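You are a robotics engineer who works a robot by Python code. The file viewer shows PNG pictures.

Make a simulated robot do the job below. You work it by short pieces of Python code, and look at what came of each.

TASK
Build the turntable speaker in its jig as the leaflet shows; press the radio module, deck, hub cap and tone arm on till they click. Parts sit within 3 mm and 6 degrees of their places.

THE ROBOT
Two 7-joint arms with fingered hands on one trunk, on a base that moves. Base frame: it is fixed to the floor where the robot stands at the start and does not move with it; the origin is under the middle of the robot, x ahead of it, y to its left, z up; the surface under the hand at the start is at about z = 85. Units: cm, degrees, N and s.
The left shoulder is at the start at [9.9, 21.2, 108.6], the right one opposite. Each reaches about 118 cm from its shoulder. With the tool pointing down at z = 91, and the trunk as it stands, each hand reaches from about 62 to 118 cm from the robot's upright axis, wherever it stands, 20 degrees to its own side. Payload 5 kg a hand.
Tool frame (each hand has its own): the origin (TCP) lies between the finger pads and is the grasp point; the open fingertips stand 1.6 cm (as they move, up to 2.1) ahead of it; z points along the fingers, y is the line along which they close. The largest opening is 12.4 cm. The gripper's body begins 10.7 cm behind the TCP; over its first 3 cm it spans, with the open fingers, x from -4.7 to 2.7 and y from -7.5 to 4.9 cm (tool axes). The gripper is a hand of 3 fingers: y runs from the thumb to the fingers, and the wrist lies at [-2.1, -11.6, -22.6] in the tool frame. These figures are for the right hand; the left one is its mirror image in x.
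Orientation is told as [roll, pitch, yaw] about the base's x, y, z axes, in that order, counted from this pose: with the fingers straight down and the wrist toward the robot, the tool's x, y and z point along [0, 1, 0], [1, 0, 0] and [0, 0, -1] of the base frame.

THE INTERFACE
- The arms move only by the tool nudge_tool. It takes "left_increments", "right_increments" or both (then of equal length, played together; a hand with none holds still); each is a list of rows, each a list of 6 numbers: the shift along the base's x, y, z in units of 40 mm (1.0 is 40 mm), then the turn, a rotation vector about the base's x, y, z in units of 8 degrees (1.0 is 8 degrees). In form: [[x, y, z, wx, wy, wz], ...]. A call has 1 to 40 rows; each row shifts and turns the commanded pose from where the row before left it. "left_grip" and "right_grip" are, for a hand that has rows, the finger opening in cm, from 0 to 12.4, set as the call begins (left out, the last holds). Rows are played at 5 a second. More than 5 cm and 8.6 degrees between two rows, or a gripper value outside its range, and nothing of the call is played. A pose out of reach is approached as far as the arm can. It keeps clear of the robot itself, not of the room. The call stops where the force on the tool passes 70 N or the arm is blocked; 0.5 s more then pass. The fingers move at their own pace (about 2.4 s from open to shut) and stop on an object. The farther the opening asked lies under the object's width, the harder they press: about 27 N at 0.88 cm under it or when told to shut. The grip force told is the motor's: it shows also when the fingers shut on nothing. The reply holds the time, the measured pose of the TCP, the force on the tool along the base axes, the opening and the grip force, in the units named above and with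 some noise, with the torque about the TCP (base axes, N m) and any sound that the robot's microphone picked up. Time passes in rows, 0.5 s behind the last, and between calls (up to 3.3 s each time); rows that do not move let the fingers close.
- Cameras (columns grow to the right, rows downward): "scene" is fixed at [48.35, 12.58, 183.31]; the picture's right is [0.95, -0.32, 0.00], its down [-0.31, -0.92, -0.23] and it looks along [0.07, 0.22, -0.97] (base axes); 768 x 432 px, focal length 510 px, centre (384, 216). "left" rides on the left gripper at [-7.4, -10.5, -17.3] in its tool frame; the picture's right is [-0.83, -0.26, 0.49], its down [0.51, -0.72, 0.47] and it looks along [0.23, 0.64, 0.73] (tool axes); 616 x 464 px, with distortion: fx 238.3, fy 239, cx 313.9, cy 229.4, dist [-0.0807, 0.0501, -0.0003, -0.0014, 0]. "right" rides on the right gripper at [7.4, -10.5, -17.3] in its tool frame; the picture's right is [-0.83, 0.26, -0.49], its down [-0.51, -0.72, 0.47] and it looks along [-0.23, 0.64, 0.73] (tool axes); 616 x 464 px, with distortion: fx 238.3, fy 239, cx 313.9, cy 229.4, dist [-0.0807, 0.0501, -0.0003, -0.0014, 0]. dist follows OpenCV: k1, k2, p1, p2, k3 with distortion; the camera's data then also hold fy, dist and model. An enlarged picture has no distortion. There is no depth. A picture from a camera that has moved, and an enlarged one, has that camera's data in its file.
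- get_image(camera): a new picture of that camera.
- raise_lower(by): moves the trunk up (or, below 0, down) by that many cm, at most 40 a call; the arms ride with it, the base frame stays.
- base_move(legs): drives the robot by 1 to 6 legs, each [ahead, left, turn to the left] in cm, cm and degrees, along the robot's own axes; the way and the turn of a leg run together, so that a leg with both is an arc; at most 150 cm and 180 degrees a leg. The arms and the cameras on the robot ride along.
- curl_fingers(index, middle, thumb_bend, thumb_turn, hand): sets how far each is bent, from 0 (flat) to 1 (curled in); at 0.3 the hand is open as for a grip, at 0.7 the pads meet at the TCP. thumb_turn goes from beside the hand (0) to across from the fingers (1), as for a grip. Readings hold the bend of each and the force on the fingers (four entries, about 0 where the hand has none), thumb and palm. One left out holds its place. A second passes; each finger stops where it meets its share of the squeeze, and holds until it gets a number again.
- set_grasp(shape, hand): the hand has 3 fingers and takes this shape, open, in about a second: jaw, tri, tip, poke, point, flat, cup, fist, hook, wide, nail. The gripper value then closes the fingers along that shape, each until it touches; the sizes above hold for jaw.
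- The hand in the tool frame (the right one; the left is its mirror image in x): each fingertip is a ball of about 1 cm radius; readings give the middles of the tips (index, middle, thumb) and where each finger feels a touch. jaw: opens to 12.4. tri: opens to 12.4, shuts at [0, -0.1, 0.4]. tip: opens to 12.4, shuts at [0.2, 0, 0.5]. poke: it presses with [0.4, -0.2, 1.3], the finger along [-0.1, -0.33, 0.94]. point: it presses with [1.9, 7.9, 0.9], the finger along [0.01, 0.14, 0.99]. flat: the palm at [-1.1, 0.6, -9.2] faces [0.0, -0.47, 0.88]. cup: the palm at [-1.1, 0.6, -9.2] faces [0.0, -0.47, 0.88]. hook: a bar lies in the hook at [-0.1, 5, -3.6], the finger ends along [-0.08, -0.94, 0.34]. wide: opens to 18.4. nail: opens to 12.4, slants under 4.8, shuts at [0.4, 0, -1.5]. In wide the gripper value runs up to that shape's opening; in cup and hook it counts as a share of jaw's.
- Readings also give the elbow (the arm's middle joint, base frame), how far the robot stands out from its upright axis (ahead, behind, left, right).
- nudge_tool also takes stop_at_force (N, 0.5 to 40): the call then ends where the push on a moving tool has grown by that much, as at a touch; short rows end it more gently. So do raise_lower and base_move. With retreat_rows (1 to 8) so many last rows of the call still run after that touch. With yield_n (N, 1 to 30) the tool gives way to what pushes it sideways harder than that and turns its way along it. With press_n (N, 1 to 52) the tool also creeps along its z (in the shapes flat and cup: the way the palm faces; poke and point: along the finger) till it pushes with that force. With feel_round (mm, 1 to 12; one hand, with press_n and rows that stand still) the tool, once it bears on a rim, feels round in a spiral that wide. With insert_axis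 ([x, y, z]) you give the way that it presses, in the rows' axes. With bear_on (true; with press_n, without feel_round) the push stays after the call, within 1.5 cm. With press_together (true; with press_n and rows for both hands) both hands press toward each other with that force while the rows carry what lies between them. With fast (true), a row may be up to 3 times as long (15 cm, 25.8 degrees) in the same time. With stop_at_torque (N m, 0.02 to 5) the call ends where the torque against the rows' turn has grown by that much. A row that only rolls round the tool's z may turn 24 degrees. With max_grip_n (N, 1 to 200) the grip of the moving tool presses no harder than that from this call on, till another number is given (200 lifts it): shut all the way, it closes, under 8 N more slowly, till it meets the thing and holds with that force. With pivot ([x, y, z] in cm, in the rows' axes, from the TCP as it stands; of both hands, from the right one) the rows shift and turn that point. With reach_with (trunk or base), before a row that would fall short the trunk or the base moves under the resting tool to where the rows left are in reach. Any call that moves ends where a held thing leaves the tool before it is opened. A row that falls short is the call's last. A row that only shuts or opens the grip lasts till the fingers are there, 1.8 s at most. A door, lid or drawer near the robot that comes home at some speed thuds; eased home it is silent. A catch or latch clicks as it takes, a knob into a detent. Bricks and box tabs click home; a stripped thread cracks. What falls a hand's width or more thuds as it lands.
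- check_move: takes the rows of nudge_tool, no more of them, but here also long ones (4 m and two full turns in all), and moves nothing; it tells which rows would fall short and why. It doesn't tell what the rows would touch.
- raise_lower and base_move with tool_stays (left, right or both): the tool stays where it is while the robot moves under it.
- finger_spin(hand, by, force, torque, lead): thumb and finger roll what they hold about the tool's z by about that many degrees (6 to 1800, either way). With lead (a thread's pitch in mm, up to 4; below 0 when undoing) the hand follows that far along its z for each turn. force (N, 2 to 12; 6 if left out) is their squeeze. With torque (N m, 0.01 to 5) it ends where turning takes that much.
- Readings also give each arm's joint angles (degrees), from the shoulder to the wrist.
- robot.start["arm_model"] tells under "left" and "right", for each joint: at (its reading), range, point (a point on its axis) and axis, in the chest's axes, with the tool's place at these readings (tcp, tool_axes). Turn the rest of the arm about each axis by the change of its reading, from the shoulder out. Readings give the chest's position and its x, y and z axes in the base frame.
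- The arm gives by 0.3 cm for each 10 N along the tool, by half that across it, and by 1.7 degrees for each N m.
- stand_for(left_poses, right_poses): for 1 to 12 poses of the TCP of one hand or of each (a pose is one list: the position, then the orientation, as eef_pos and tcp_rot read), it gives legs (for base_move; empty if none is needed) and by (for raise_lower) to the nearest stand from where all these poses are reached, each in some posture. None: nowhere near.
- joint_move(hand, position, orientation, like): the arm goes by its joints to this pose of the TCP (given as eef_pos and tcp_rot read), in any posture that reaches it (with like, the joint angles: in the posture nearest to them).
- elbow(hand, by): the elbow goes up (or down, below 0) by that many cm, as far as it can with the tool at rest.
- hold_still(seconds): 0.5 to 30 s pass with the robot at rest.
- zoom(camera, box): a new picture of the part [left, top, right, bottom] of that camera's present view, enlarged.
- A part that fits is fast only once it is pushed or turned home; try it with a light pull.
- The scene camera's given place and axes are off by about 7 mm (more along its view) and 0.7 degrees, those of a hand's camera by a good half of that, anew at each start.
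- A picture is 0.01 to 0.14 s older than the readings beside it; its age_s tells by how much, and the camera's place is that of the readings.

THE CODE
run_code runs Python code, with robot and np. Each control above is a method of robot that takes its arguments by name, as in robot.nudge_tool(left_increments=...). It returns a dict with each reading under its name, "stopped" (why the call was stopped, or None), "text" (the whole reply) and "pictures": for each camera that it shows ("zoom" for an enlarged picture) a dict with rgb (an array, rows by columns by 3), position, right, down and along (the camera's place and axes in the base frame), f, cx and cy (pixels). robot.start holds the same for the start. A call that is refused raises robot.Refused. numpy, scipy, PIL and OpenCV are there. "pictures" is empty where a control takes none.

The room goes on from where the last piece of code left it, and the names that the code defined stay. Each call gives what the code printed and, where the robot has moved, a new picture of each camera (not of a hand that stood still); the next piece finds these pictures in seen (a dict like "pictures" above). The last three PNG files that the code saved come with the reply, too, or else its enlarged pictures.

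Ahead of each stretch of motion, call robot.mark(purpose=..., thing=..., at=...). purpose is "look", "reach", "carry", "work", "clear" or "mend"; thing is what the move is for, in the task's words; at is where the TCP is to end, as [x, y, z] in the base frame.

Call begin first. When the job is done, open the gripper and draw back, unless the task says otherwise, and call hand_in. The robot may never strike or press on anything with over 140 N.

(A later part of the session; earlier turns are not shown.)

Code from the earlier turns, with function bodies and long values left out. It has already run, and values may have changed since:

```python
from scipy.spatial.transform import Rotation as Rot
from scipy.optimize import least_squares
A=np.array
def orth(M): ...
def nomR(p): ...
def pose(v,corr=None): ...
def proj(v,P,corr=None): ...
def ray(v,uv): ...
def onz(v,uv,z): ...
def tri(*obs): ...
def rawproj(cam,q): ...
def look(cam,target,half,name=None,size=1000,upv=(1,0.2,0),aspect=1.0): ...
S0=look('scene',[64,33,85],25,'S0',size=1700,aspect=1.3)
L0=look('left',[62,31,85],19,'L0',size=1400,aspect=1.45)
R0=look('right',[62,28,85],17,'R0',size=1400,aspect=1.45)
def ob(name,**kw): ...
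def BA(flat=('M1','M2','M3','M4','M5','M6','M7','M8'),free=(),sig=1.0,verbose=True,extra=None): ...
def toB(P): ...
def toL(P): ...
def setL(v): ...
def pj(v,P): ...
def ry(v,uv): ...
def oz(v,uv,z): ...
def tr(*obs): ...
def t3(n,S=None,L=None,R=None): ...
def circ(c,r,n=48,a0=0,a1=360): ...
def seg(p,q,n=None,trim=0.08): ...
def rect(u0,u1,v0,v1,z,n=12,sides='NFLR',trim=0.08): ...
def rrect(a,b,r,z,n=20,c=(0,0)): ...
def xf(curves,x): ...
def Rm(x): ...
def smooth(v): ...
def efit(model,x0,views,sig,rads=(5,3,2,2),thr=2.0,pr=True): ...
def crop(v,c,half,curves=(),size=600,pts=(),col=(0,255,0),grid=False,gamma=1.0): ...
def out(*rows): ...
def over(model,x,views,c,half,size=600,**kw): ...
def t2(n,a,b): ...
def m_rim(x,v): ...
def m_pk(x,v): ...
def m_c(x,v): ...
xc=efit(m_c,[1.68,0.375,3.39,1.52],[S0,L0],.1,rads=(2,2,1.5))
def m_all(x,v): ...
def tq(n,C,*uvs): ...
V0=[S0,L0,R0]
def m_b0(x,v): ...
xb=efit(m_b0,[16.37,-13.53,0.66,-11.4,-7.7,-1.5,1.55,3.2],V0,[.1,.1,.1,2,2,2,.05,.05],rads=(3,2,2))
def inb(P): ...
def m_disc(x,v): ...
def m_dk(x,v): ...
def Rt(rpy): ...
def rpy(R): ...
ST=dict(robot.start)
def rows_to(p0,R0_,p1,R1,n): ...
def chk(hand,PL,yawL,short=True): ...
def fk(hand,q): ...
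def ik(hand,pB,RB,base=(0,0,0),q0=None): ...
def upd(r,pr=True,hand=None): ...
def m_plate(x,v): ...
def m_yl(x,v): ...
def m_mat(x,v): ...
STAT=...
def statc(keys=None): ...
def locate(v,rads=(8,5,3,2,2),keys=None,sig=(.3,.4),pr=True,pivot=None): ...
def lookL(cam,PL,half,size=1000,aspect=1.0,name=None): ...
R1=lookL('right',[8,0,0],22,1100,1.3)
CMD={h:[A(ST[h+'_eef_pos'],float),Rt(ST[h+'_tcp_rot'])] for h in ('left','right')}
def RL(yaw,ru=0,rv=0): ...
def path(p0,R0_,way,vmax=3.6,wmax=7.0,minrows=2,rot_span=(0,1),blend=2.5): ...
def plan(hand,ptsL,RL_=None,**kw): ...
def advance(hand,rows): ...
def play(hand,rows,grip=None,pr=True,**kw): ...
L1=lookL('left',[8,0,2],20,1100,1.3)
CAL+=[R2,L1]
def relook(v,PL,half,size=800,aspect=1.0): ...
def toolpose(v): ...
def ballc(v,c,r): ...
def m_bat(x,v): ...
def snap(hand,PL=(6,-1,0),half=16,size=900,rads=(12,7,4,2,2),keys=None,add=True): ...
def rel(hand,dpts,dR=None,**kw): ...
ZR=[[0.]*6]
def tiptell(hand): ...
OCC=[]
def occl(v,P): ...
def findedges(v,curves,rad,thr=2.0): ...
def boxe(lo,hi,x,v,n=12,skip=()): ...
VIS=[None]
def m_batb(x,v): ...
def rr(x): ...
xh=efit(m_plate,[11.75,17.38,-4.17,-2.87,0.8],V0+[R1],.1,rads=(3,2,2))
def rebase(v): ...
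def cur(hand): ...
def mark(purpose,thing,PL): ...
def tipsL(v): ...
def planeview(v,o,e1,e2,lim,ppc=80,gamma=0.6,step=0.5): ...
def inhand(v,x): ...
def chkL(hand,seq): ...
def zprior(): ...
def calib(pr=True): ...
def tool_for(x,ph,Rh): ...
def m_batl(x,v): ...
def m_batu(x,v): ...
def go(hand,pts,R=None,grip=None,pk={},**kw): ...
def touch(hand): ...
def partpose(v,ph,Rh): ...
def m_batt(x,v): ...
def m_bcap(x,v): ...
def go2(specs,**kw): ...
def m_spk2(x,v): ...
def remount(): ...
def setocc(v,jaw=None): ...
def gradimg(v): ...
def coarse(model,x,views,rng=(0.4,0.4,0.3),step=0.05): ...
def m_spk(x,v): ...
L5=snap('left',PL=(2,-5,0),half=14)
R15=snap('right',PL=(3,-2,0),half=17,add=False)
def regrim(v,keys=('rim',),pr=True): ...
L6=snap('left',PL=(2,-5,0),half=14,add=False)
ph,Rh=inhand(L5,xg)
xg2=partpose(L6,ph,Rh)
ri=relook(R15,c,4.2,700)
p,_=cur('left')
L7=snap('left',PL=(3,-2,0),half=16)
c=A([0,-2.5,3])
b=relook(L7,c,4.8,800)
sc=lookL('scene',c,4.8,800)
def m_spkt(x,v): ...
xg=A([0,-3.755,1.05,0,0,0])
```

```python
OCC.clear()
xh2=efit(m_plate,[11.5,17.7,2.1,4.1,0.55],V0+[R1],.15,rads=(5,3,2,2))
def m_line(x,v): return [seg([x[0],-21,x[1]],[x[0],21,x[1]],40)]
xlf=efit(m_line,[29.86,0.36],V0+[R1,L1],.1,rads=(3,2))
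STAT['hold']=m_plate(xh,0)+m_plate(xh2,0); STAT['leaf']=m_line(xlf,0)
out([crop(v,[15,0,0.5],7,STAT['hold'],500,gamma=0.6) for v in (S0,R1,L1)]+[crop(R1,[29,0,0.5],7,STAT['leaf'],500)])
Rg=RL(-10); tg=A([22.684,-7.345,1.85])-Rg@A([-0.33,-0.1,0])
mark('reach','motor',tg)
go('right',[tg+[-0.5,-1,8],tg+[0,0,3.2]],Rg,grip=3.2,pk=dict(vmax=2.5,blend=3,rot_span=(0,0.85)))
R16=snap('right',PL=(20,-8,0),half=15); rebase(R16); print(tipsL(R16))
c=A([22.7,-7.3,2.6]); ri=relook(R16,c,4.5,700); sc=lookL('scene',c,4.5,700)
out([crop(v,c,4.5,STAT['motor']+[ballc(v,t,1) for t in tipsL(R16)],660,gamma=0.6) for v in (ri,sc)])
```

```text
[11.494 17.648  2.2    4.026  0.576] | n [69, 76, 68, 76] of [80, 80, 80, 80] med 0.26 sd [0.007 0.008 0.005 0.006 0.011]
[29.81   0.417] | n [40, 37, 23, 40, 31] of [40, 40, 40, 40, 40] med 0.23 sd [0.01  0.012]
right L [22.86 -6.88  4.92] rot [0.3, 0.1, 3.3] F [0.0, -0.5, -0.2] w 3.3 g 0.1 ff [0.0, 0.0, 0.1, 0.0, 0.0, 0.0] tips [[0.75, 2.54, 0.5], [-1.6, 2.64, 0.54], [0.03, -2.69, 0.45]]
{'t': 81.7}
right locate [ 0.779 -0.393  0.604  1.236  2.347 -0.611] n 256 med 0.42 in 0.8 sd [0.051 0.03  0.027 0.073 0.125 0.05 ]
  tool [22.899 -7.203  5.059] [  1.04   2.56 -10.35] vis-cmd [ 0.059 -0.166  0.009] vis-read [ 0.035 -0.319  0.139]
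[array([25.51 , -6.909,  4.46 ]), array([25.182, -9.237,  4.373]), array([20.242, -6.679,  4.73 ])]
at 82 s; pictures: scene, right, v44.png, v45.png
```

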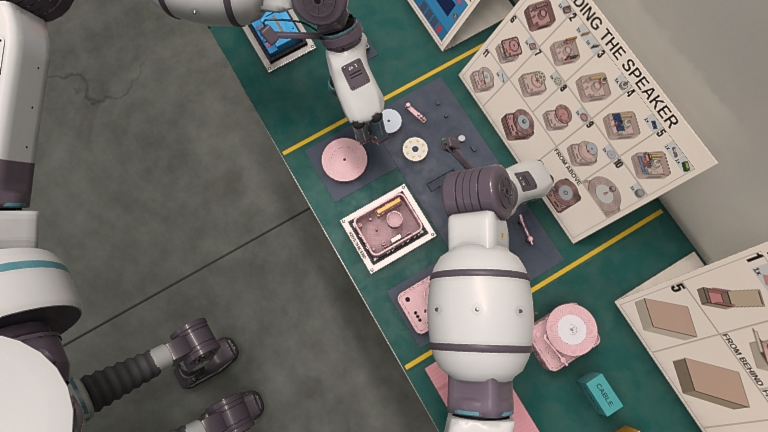

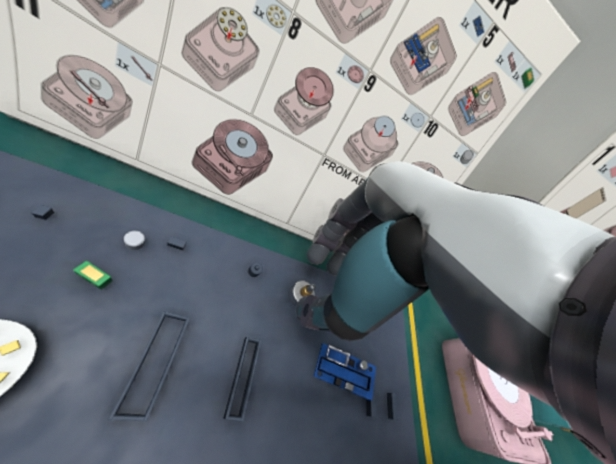

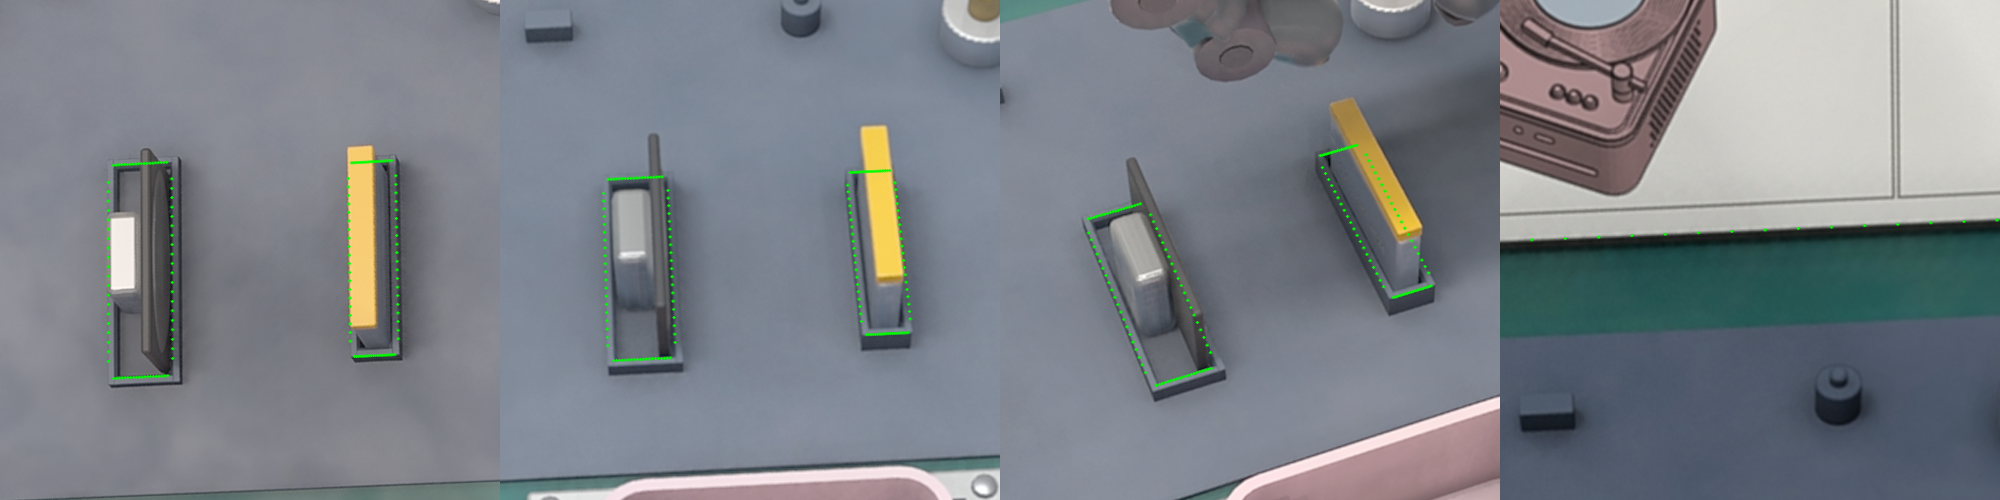

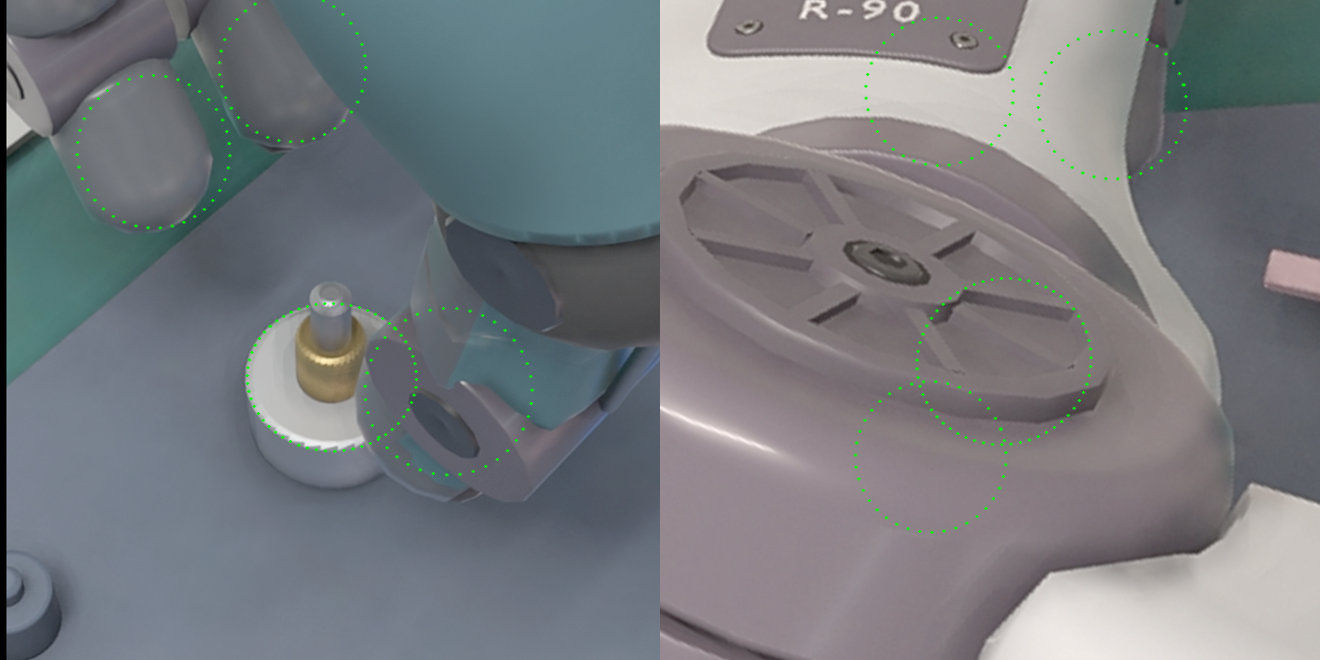

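```python
CAL.remove(R16) if any(v is R16 for v in CAL) and False else None
CAL[:]=[v for v in CAL if v is not R16]
def locate(v,rads=(8,5,3,2,2),keys=None,sig=(.12,.09),pr=True,w=0.35):
    cs=statc(keys); P=np.vstack(cs); R0_,p0=v['R'].copy(),v['p'].copy(); y=np.zeros(6); sg=A([sig[0]]*3+[sig[1]]*3)
    def app(y):
        x=y*sg; v['R']=Rot.from_rotvec(np.radians(x[3:])).as_matrix()@R0_; v['p']=p0+x[:3]
    for rad in rads:
        app(y); e=findedges(v,cs,rad,3.0); ok=e[2]&(((P-v['p'])@v['R'][:,2])>3); fs=max(0.5,rad/4)
        def dat(y):
            app(y); return ((pj(v,P[ok])-e[0][ok])*e[1][ok]).sum(1)
        def res(y):
            r=dat(y); return np.r_[w*np.sign(r)*fs*np.sqrt(np.log1p((r/fs)**2))/0.5,y]
        s=least_squares(res,y); y=s.x
    r=dat(y); sd=np.sqrt(np.diag(np.linalg.inv(s.jac.T@s.jac)))*sg; v['sd']=sd
    if pr: print(v['cam'],'locate',np.round(y*sg,2),'n',ok.sum(),'med',np.median(abs(r)).round(2),'in',(abs(r)<1).mean().round(2))
    return v
def snap(hand,PL=(6,-1,0),half=16,size=900,rads=(10,7,4,2,2),keys=None,add=True,base=True):
    v=lookL(hand,PL,half,size,1.3); v['eef']=A(ST[hand+'_eef_pos']); v['rot']=A(ST[hand+'_tcp_rot'])
    v['tips']=A(ST[hand+'_fingertips'])
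    locate(v,rads=rads,keys=keys)
    v['tp'],v['tR']=toolpose(v)
    print('  tool',v['tp'].round(2),rpy(v['tR']).round(2),'vis-cmd',(v['tp']-toL(CMD[hand][0])).round(2),'vis-read',(v['tp']-toL(v['eef'])).round(2))
    if add: CAL.append(v)
    if base: rebase(v)
    return v
STAT['hold']=m_plate(xh,0)+rect(*xh2,20,sides='NFL')
calib(pr=False)
R16=snap('right',PL=(20,-5,0),half=17); print(tipsL(R16))
out(crop(R16,[20,-5,0],17,statc(),900,gamma=0.7))
```

```text
right locate [-0.18 -0.02  0.04  0.01  0.06 -0.04] n 326 med 0.14 in 0.92
  tool [22.72 -7.12  5.04] [ 0.22  0.1  -9.79] vis-cmd [-0.15  0.08 -0.02] vis-read [-0.11 -0.24  0.12]
[array([25.35 , -6.809,  4.538]), array([25.048, -9.141,  4.489]), array([20.073, -6.629,  4.594])]
at 82 s; pictures: v46.png
```

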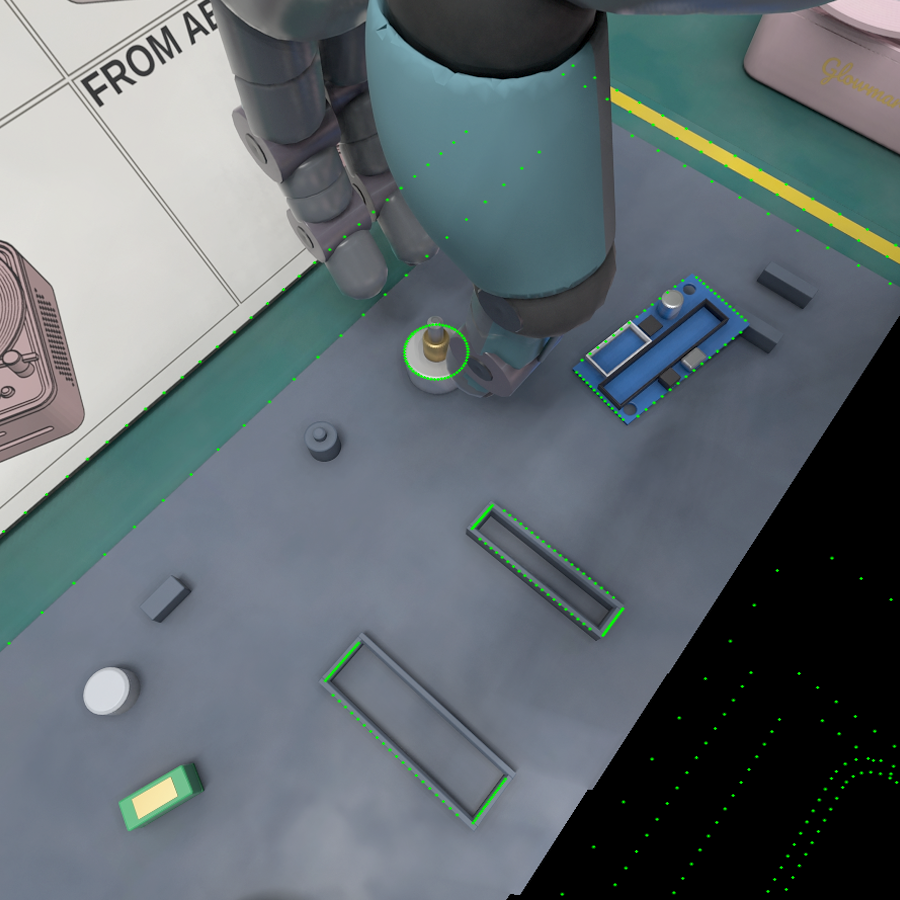

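```python
Rg=RL(-10); tg=A([22.684,-7.345,1.83])-Rg@A([-0.35,0.15,0])
go('right',[tg+[0,0,2],tg],Rg,pk=dict(minrows=6,blend=0.5))
play('right',ZR,grip=0,max_grip_n=8); touch('right')
STAT.pop('motor')
mark('carry','motor',[1.7,0.6,4.8])
play('right',rel('right',[[0,0,1.0]],minrows=5)); touch('right')
R17=snap('right',PL=(20,-5,0),half=17); setocc(R17)
def cyl(c,r,z0,z1,v,x,top=True,bottom=True,n=36,sil=True):
    "top circle, visible half of the bottom circle and the two outlines of a cylinder (part frame)"
    R=Rm(VIS[0]); cam=(v['p']-A(VIS[0][:3]))@R-A([c[0],c[1],0]); az=np.degrees(np.arctan2(cam[1],cam[0])); o=[]
    if top: o.append(circ([c[0],c[1],z1],r,n))
    if bottom: o.append(circ([c[0],c[1],z0],r,n//2,az-75,az+75))
    if sil:
        for s_ in (-90,90):
            a_=np.radians(az+s_); p_=A([c[0]+r*np.cos(a_),c[1]+r*np.sin(a_),0]); o.append(seg(p_+[0,0,z0],p_+[0,0,z1],8,0.15))
    return xf(o,x)
def m_mot(x,v): return cyl([0,0],1.2,0.04,1.24,v,x)+cyl([0,0],0.5,1.27,2.25,v,x,top=False,n=20)+cyl([0,0],0.275,2.3,3.25,v,x,bottom=False,n=16)
OCC.clear(); x0=A([22.684,-7.345,0,0,0,0]); VIS[0]=x0
o0=[crop(v,[22.7,-7.3,1.6],2.2,m_mot(x0,v),400) for v in (S0,L0,R0)]
setocc(R17); xg=x0+A([0,0,1,0,0,0]); VIS[0]=xg; c=xg[:3]+[0,0,1.5]
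ri=relook(R17,c,3,700)
out(o0+[crop(ri,c,2.8,m_mot(xg,ri),400,gamma=0.7)])
```

```text
right L [22.62 -7.    1.74] rot [-0.3, 0.2, 2.9] F [0.2, 0.6, 0.3] w 3.3 g 0.0 ff [0.0, 0.1, 0.0, 0.1, 0.0, 0.1] tips [[0.75, 2.54, 0.5], [-1.6, 2.64, 0.54], [0.03, -2.69, 0.45]]
{'t': 83.2}
right L [22.62 -7.    1.76] rot [-0.3, 0.2, 2.9] F [-0.5, -0.1, 0.4] w 1.86 g 5.9 ff [1.2, 2.1, 0.0, 0.1, 3.3, 0.0] tips [[0.94, 1.85, 0.44], [-1.65, 1.8, 0.47], [0.16, -1.89, 0.34]]
{'t': 84.5}
touch [[0.26, 1.2, 0.54], [-1.07, 1.1, 0.5], [-0.12, -1.1, 0.55]]
right L [22.69 -7.01  2.84] rot [-0.3, -0.3, 2.8] F [0.0, 0.3, -0.4] w 1.55 g 5.9 ff [2.0, 2.5, 0.1, 0.0, 4.2, 0.1] tips [[0.91, 1.71, 0.46], [-1.65, 1.8, 0.47], [0.16, -1.92, 0.37]]
{'t': 85.9}
touch [[0.31, 1.09, 0.66], [-1.01, 1.13, 0.61], [-0.05, -0.98, 0.62]]
right locate [-0.14 -0.12  0.05  0.04  0.02 -0.06] n 275 med 0.16 in 0.92
  tool [22.53 -7.03  2.96] [ -0.4   -0.24 -10.28] vis-cmd [-0.07 -0.06  0.13] vis-read [-0.16 -0.02  0.11]
at 86 s; pictures: scene, right, v47.png
```

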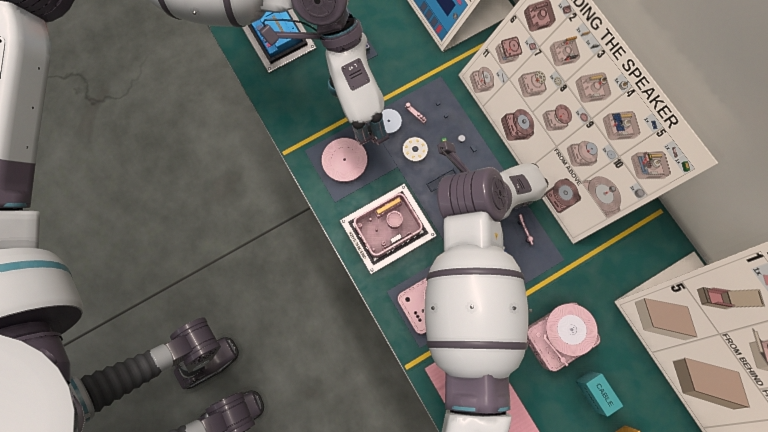

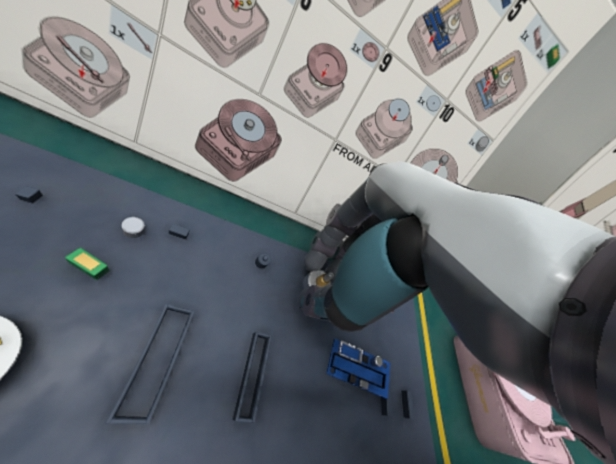

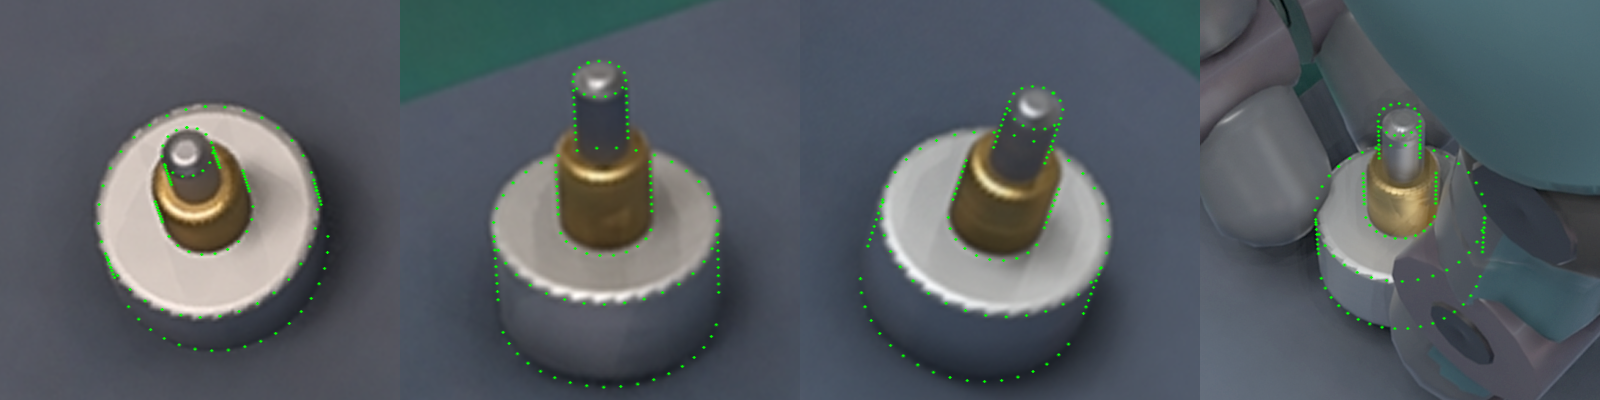

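```python
xg=efit(m_mot,xg,[ri],[.05,.05,.05,.001,1,1],rads=(6,4,3,2),thr=1.5); ph,Rh=inhand(R17,xg); print(ph)
tg,Rg=tool_for([1.678,0.373,3.85,0,0,0],ph,Rh); print(tg,rpy(Rg))
p,_=cur('right')
go('right',[[p[0],p[1],7.6],[tg[0],tg[1],7.6],tg],Rg,pk=dict(vmax=1.8,blend=2)); touch('right')
OCC.clear()
R18=snap('right',PL=(5,2,0),half=14); setocc(R18)
L7=snap('left',PL=(3,-2,0),half=16,add=False)
xg=partpose(R18,ph,Rh); print(xg); VIS[0]=xg; c=xg[:3]+[0,0,0.9]
b=relook(L7,c,3.6,700); ri=relook(R18,c,3.6,800)
xg=coarse(m_mot,xg,[b,ri],(0.2,0.2,0.25)); print(xg)
xg=efit(m_mot,xg,[b,ri],[.1,.1,.1,.001,3,3],rads=(5,4,3,2),thr=1.5)
out([crop(v,c,3.4,m_mot(xg,v)+m_c(xc,0),750,gamma=0.7) for v in (b,ri)])
```

```text
[22.591 -7.306  1.194  0.    -1.691  0.046] | n [48] of [128] med 0.53 sd [0.026 0.021 0.045 0.001 0.188 0.188]
[-0.248  0.103  1.765]
[1.614 0.597 5.62 ] [  1.276   0.018 -10.286]
right L [1.76 0.65 5.56] rot [1.4, 0.1, 2.6] F [0.4, 0.2, -1.3] w 1.55 g 5.7 ff [2.1, 2.6, 0.1, 0.1, 4.0, 0.0] tips [[0.91, 1.71, 0.46], [-1.58, 1.71, 0.5], [0.16, -1.92, 0.37]]
{'t': 90.5}
touch [[0.24, 1.14, 0.58], [-1.14, 1.09, 0.64], [-0.15, -1.05, 0.62]]
right locate [-0.02 -0.06  0.16  0.09  0.06  0.02] n 658 med 0.33 in 0.87
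  tool [1.71 0.56 5.6 ] [  1.47   0.15 -10.42] vis-cmd [ 0.09 -0.03 -0.02] vis-read [-0.05 -0.09  0.04]
left locate [-0.02 -0.15  0.1   0.   -0.06  0.05] n 443 med 0.38 in 0.83
  tool [ 3.96 17.09 12.91] [ -0.13  -0.06 -90.22] vis-cmd [ 0.2   0.06 -0.08] vis-read [ 0.12 -0.16 -0.  ]
[ 1.767  0.345  3.832 -0.133  0.218  0.093]
[ 1.767  0.245  3.682 -0.133  0.218  0.093]
[ 1.831  0.28   3.705 -0.133  0.408 -1.528] | n [79, 73] of [128, 128] med 0.69 sd [0.007 0.009 0.008 0.001 0.162 0.185]
at 91 s; pictures: scene, right, v48.png
```

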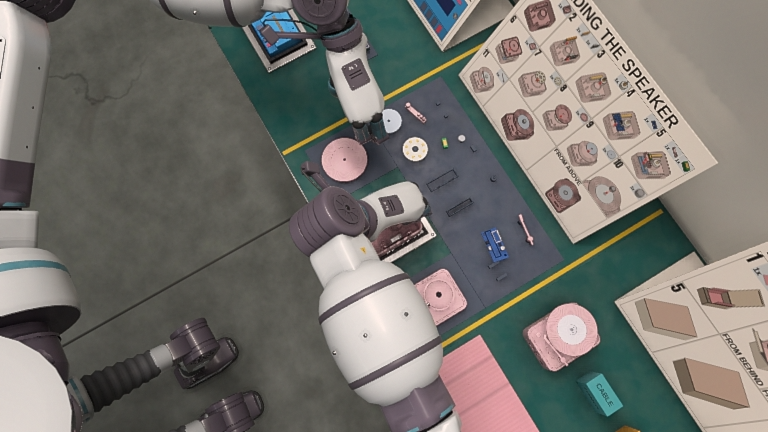

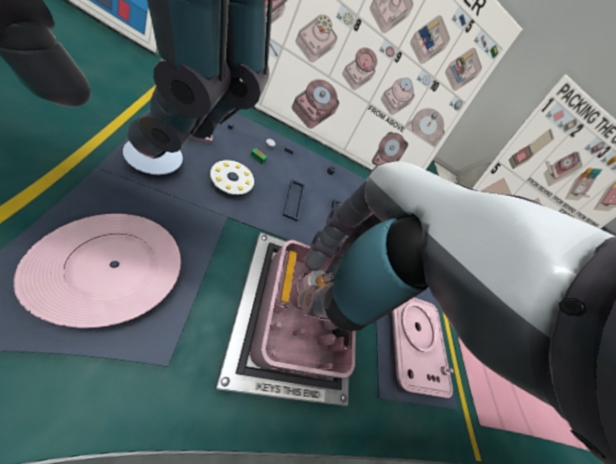

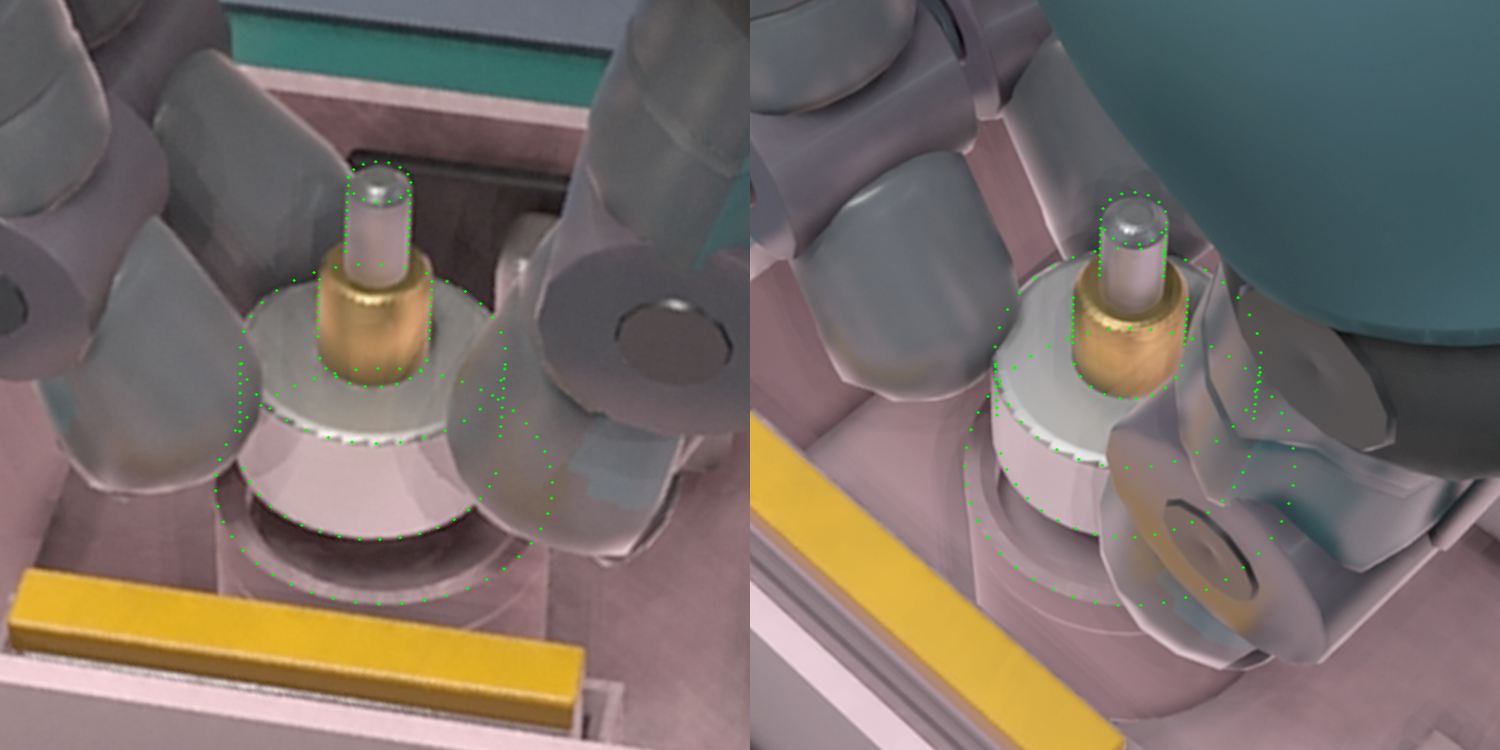

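```python
play('right',rel('right',[[-0.14,0.10,-0.15],[-0.14,0.10,-1.1]],minrows=8,blend=0.08),stop_at_force=2.5); touch('right')
OCC.clear()
R19=snap('right',PL=(5,2,0),half=14,add=False); setocc(R19)
xg=A([1.678,0.373,2.95,0,0,0]); VIS[0]=xg; c=xg[:3]+[0,0,1.3]
b=relook(L7,c,3.2,700); ri=relook(R19,c,3.2,800)
def m_mot2(x,v): return cyl([0,0],1.2,0.5,1.24,v,x,bottom=False)+cyl([0,0],0.5,1.27,2.25,v,x,top=False,n=20)+cyl([0,0],0.275,2.3,3.17,v,x,bottom=False,n=16)
xg=coarse(m_mot2,xg,[b,ri],(0.2,0.2,0.3)); print(xg)
xg=efit(m_mot2,xg,[b,ri],[.1,.1,.1,.001,3,3],rads=(5,4,3,2),thr=1.5)
out([crop(v,c,3.0,m_mot2(xg,v),600,gamma=0.7) for v in (b,ri)])
```

```text
right L [1.68 0.79 4.99] rot [1.4, 0.0, 2.7] F [0.5, 0.0, 0.5] w 1.54 g 6.6 ff [3.6, 5.7, 0.1, 0.1, 5.4, 0.0] tips [[0.82, 1.74, 0.49], [-1.51, 1.69, 0.51], [0.16, -1.92, 0.37]]
{'stopped': "stopped in row 6 (right hand): the force on the tool changed by as much as was asked; the commanded pose now lies on the row's line, as far along as the tool got", 't': 92.3, 'stopped in row 6 (right hand)': "the force on the tool changed by as much as was asked; the commanded pose now lies on the row's line, as far along as the tool got"}
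touch [[0.26, 1.23, 0.53], [-1.1, 1.22, 0.83], [-0.11, -0.96, 0.57]]
right locate [-0.05 -0.03  0.07  0.17  0.02  0.01] n 665 med 0.3 in 0.88
  tool [1.57 0.69 5.12] [  1.48   0.1  -10.38] vis-cmd [-0.12 -0.09  0.13] vis-read [-0.12 -0.09  0.13]
[1.628 0.373 3.15  0.    0.    0.   ]
[ 1.688  0.401  3.149 -0.     1.    -1.074] | n [62, 61] of [110, 110] med 0.76 sd [0.009 0.009 0.007 0.001 0.199 0.194]
at 92 s; pictures: scene, right, v49.png
```

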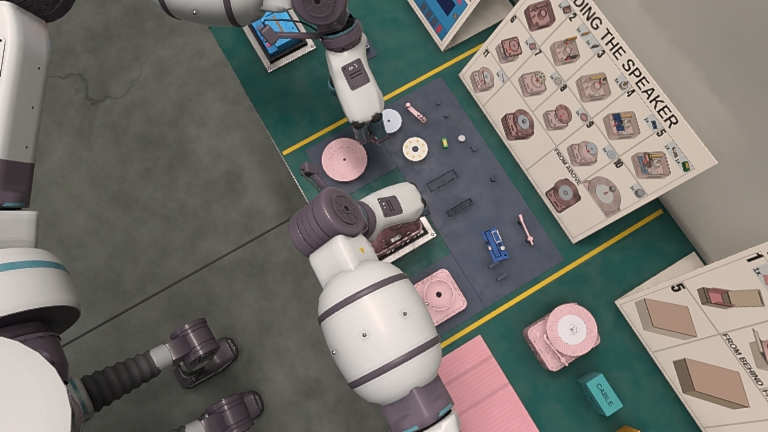

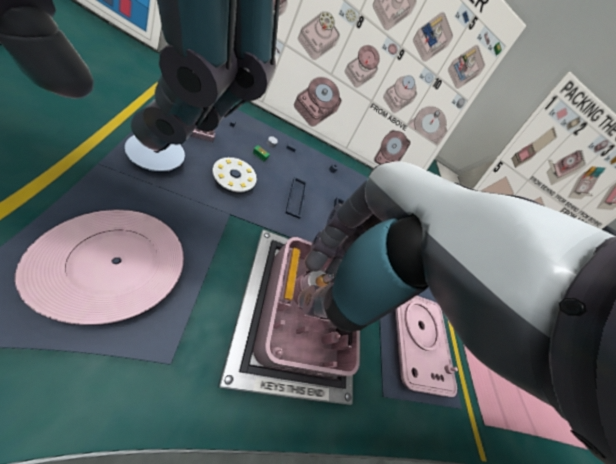

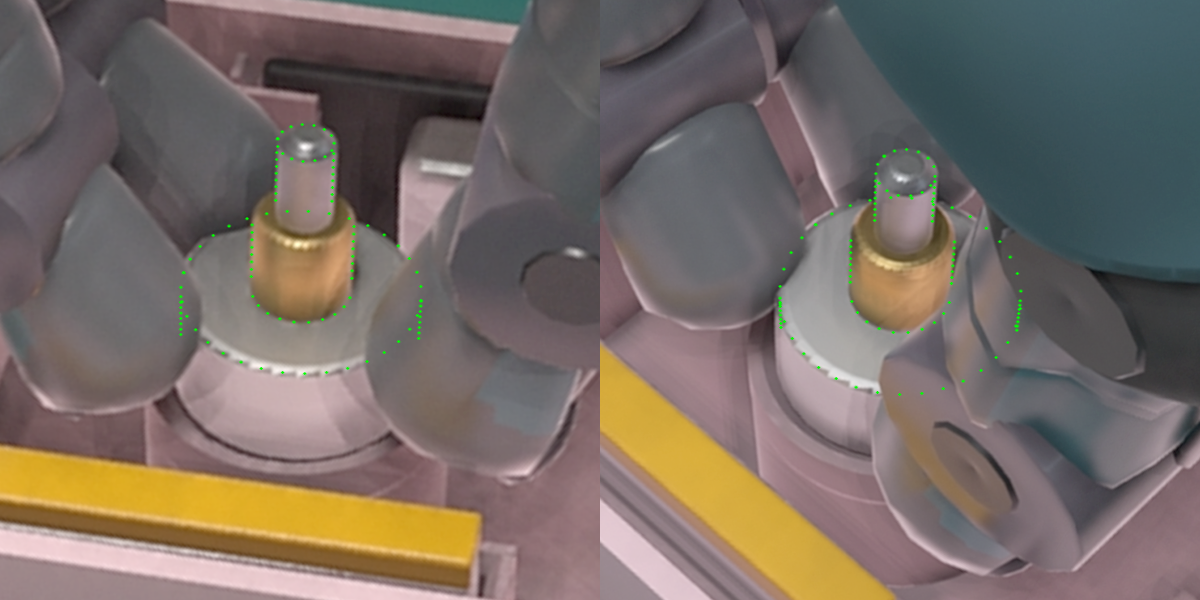

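```python
mark('clear','motor',[3,-1,9])
play('right',ZR*2,grip=2.6)
p,_=cur('right')
Rb=Rm(xb[:6]); pinb=A(xb[:3])+Rb@A([0,-1.95,0]); print('board pinch',pinb)
mark('reach','circuit board',pinb+[0,0,0.9])
go('right',[[p[0],p[1],10],[pinb[0]-1,pinb[1]+1,9],[pinb[0],pinb[1],7]],RL(-11.3),pk=dict(vmax=2.6,blend=2))
upd(robot.set_grasp(shape='tip',hand='right'),hand='right')
OCC.clear()
L7=snap('left',PL=(3,-2,0),half=16,add=False)
c=A([1.68,0.37,4]); b=relook(L7,c,3.2,700); sc=lookL('scene',c,3.2,600)
xg=A([1.678,0.373,2.95,0,0,0]); VIS[0]=xg
xg=coarse(m_mot2,xg,[b,sc],(0.1,0.1,0.3)); 
xm=efit(m_mot2,xg,[b,sc],[.1,.1,.1,.001,3,3],rads=(4,3,2),thr=1.5)
out([crop(v,c,3.0,m_mot2(xm,v),600,gamma=0.7) for v in (b,sc)])
```

```text
right L [1.69 0.8  4.97] rot [1.5, 0.1, 2.7] F [0.9, 0.5, 0.1] w 2.48 g 0.1 ff [0.0, 0.0, 0.0, 0.0, 0.0, 0.0] tips [[0.84, 2.16, 0.59], [-1.65, 2.32, 0.45], [-0.09, -2.34, 0.4]]
{'t': 94.0}
board pinch [ 15.998 -15.429   0.92 ]
right L [ 16.22 -15.35   6.87] rot [-0.1, 0.3, 1.8] F [0.8, 0.8, 0.3] w 2.46 g 0.1 ff [0.0, 0.1, 0.0, 0.0, 0.1, 0.1] tips [[0.84, 2.16, 0.59], [-1.65, 2.32, 0.45], [-0.09, -2.34, 0.4]]
{'t': 97.1}
right L [ 16.2  -15.37   6.88] rot [-0.1, 0.2, 1.8] F [-0.3, 0.0, -0.2] w 11.2 g 0.1 ff [0.1, 0.1, 0.1, 0.0, 0.0, 0.0] tips [[0.06, 7.02, 0.4], [-1.24, -0.33, -5.28], [0.07, -7.1, 0.25]]
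{'t': 98.0}
left locate [-0.   -0.19  0.11  0.03 -0.04  0.04] n 668 med 0.25 in 0.86
  tool [ 3.94 17.06 12.94] [ -0.13  -0.04 -90.22] vis-cmd [-0.02 -0.03  0.02] vis-read [ 0.12 -0.18 -0.01]
[ 1.663  0.36   2.903 -0.    -0.612 -0.469] | n [81, 82] of [110, 110] med 0.89 sd [0.006 0.008 0.005 0.001 0.188 0.175]
at 101 s; pictures: scene, right, v50.png
```

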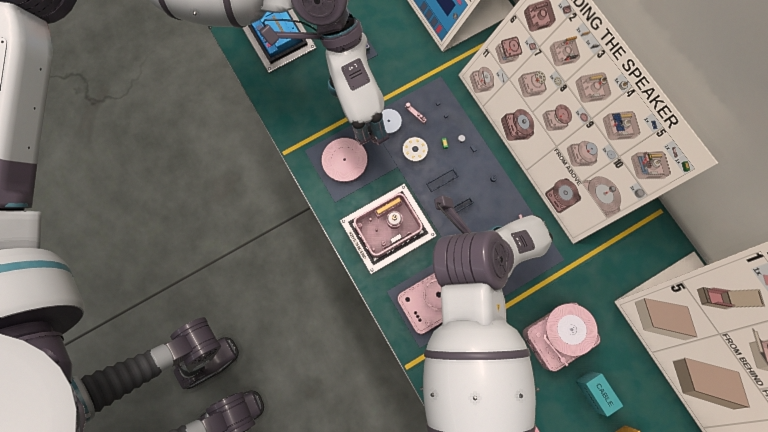

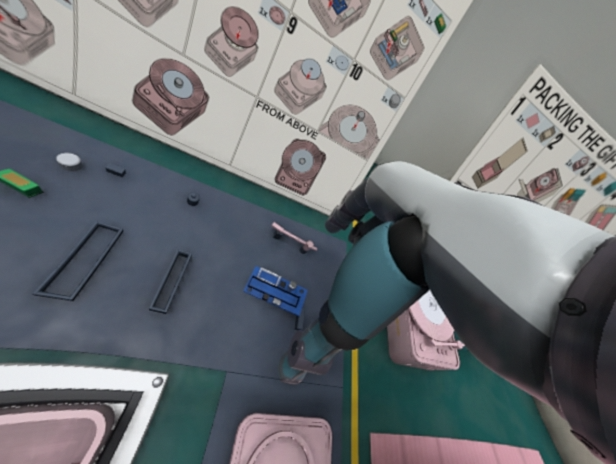

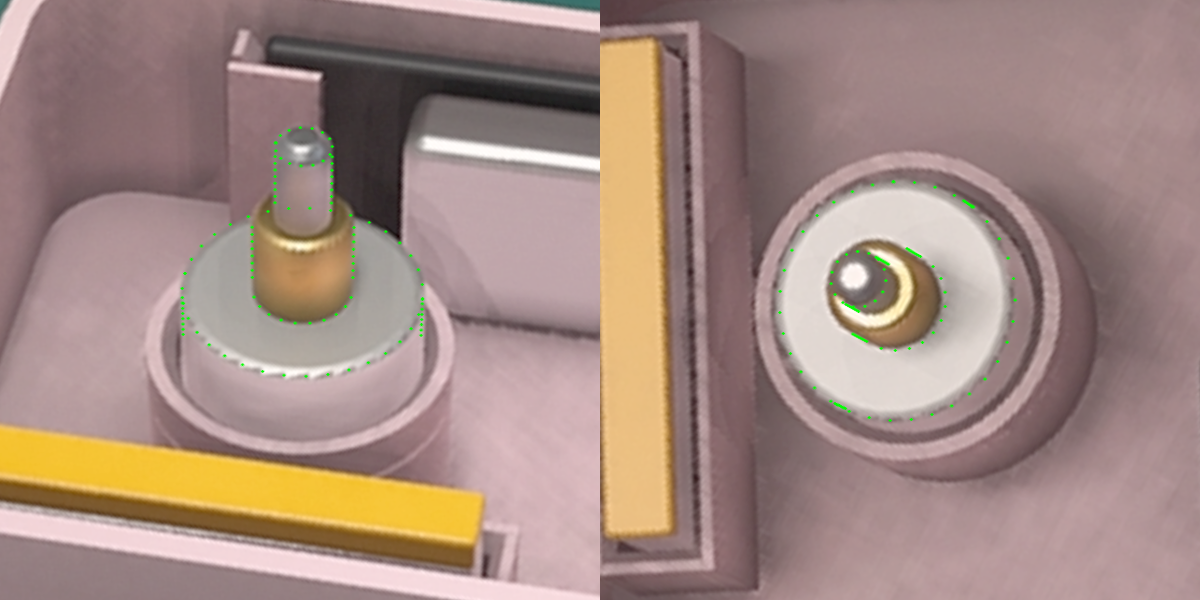

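```python
R20=snap('right',PL=(17,-8,0),half=16)
c=A([16,-15,0.7]); ri=relook(R20,c,4.5,1000)
def m_blk(x,v): return rect(x[0],x[1],x[2],x[3],x[4],10)
xk=efit(m_blk,[12.85,15.1,-16.95,-16.35,0.95],V0+[R1,ri],.1,rads=(3,2,2))
xb2=efit(m_b0,xb,V0+[R1,ri],[.05,.05,.05,1,1,1,.02,.02],rads=(3,2,2))
out(crop(ri,c,4.4,m_blk(xk,0)+m_b0(xb2,0),1000,gamma=0.6))
```

```text
right locate [-0.13 -0.05 -0.02  0.03  0.12  0.01] n 423 med 0.18 in 0.92
  tool [ 16.1  -15.33   6.9 ] [ -0.13   0.19 -11.3 ] vis-cmd [ 0.11  0.1  -0.1 ] vis-read [-0.1   0.04  0.02]
[ 12.866  15.158 -16.992 -16.418   0.871] | n [36, 30, 32, 33, 31] of [40, 40, 40, 40, 40] med 0.34 sd [0.007 0.006 0.005 0.005 0.01 ]
[ 16.379 -13.531   0.675 -11.184  -7.112   1.106   1.555   3.22 ] | n [56, 55, 54, 55, 43] of [56, 56, 56, 56, 56] med 0.24 sd [0.004 0.003 0.009 0.093 0.172 0.412 0.005 0.002]
at 108 s; pictures: v51.png
```

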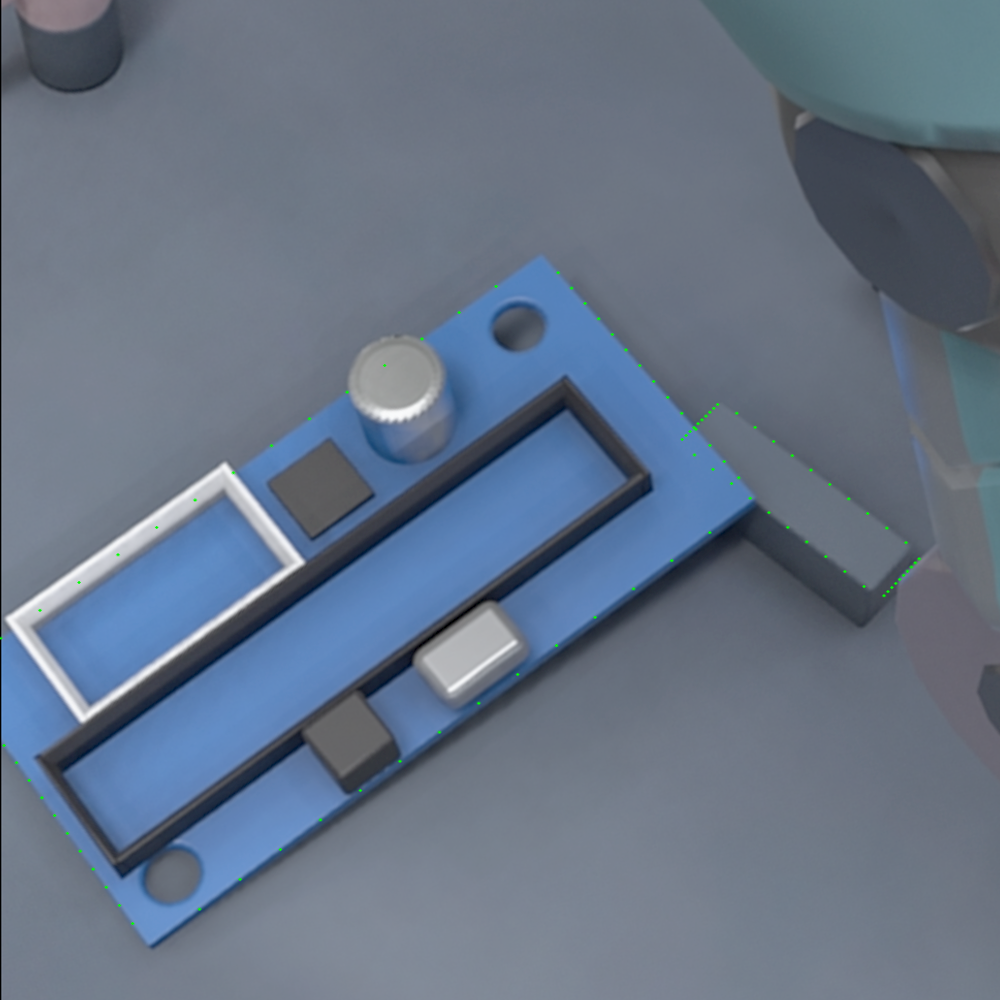

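```python
xb=xb2; Rb=Rm(xb[:6]); pinb=A(xb[:3])+Rb@A([0,-2.25,0]); print(pinb)
Rg=RL(-11.2); tg=A([pinb[0],pinb[1],1.95])-Rg@A([0.08,0.05,0])
go('right',[tg+[0,0,2.5],tg],Rg,grip=3.9,pk=dict(minrows=10,blend=0.5))
R21=snap('right',PL=(17,-8,0),half=16); print(tipsL(R21),[Rb.T@(t-xb[:3]) for t in tipsL(R21)])
L7=snap('left',PL=(10,-8,0),half=16,add=False)
c=A([16,-15.3,1.2]); ri=relook(R21,c,4.5,900); b=relook(L7,c,4.5,600)
out([crop(v,c,4.4,m_b0(xb,0),800,gamma=0.6) for v in (ri,b)])
```

```text
[ 15.946 -15.721   0.956]
right L [ 15.84 -15.76   1.98] rot [-0.1, 0.2, 1.8] F [0.3, 0.3, 0.8] w 3.93 g 0.1 ff [0.0, 0.0, 0.0, 0.1, 0.1, 0.0] tips [[0.11, 2.91, 0.44], [-1.31, -0.41, -5.64], [0.0, -3.01, 0.39]]
{'t': 112.2}
right locate [-0.18  0.04  0.11  0.02  0.04 -0.05] n 379 med 0.18 in 0.92
  tool [ 15.82 -15.77   2.06] [ -0.13   0.29 -11.3 ] vis-cmd [-0.07  0.02  0.11] vis-read [-0.02 -0.01  0.08]
[array([ 18.688, -16.234,   1.605]), array([ 15.187, -16.968,   7.705]), array([ 12.861, -15.182,   1.685])] [array([ 2.793, -2.302,  0.633]), array([-0.468, -4.455,  6.526]), array([-3.127, -2.411,  0.73 ])]
left locate [-0.02 -0.19  0.1   0.03 -0.05  0.06] n 624 med 0.25 in 0.82
  tool [ 3.94 17.05 12.93] [ -0.11  -0.03 -90.21] vis-cmd [-0.   -0.01 -0.  ] vis-read [ 0.11 -0.19 -0.02]
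at 112 s; pictures: scene, right, v52.png
```

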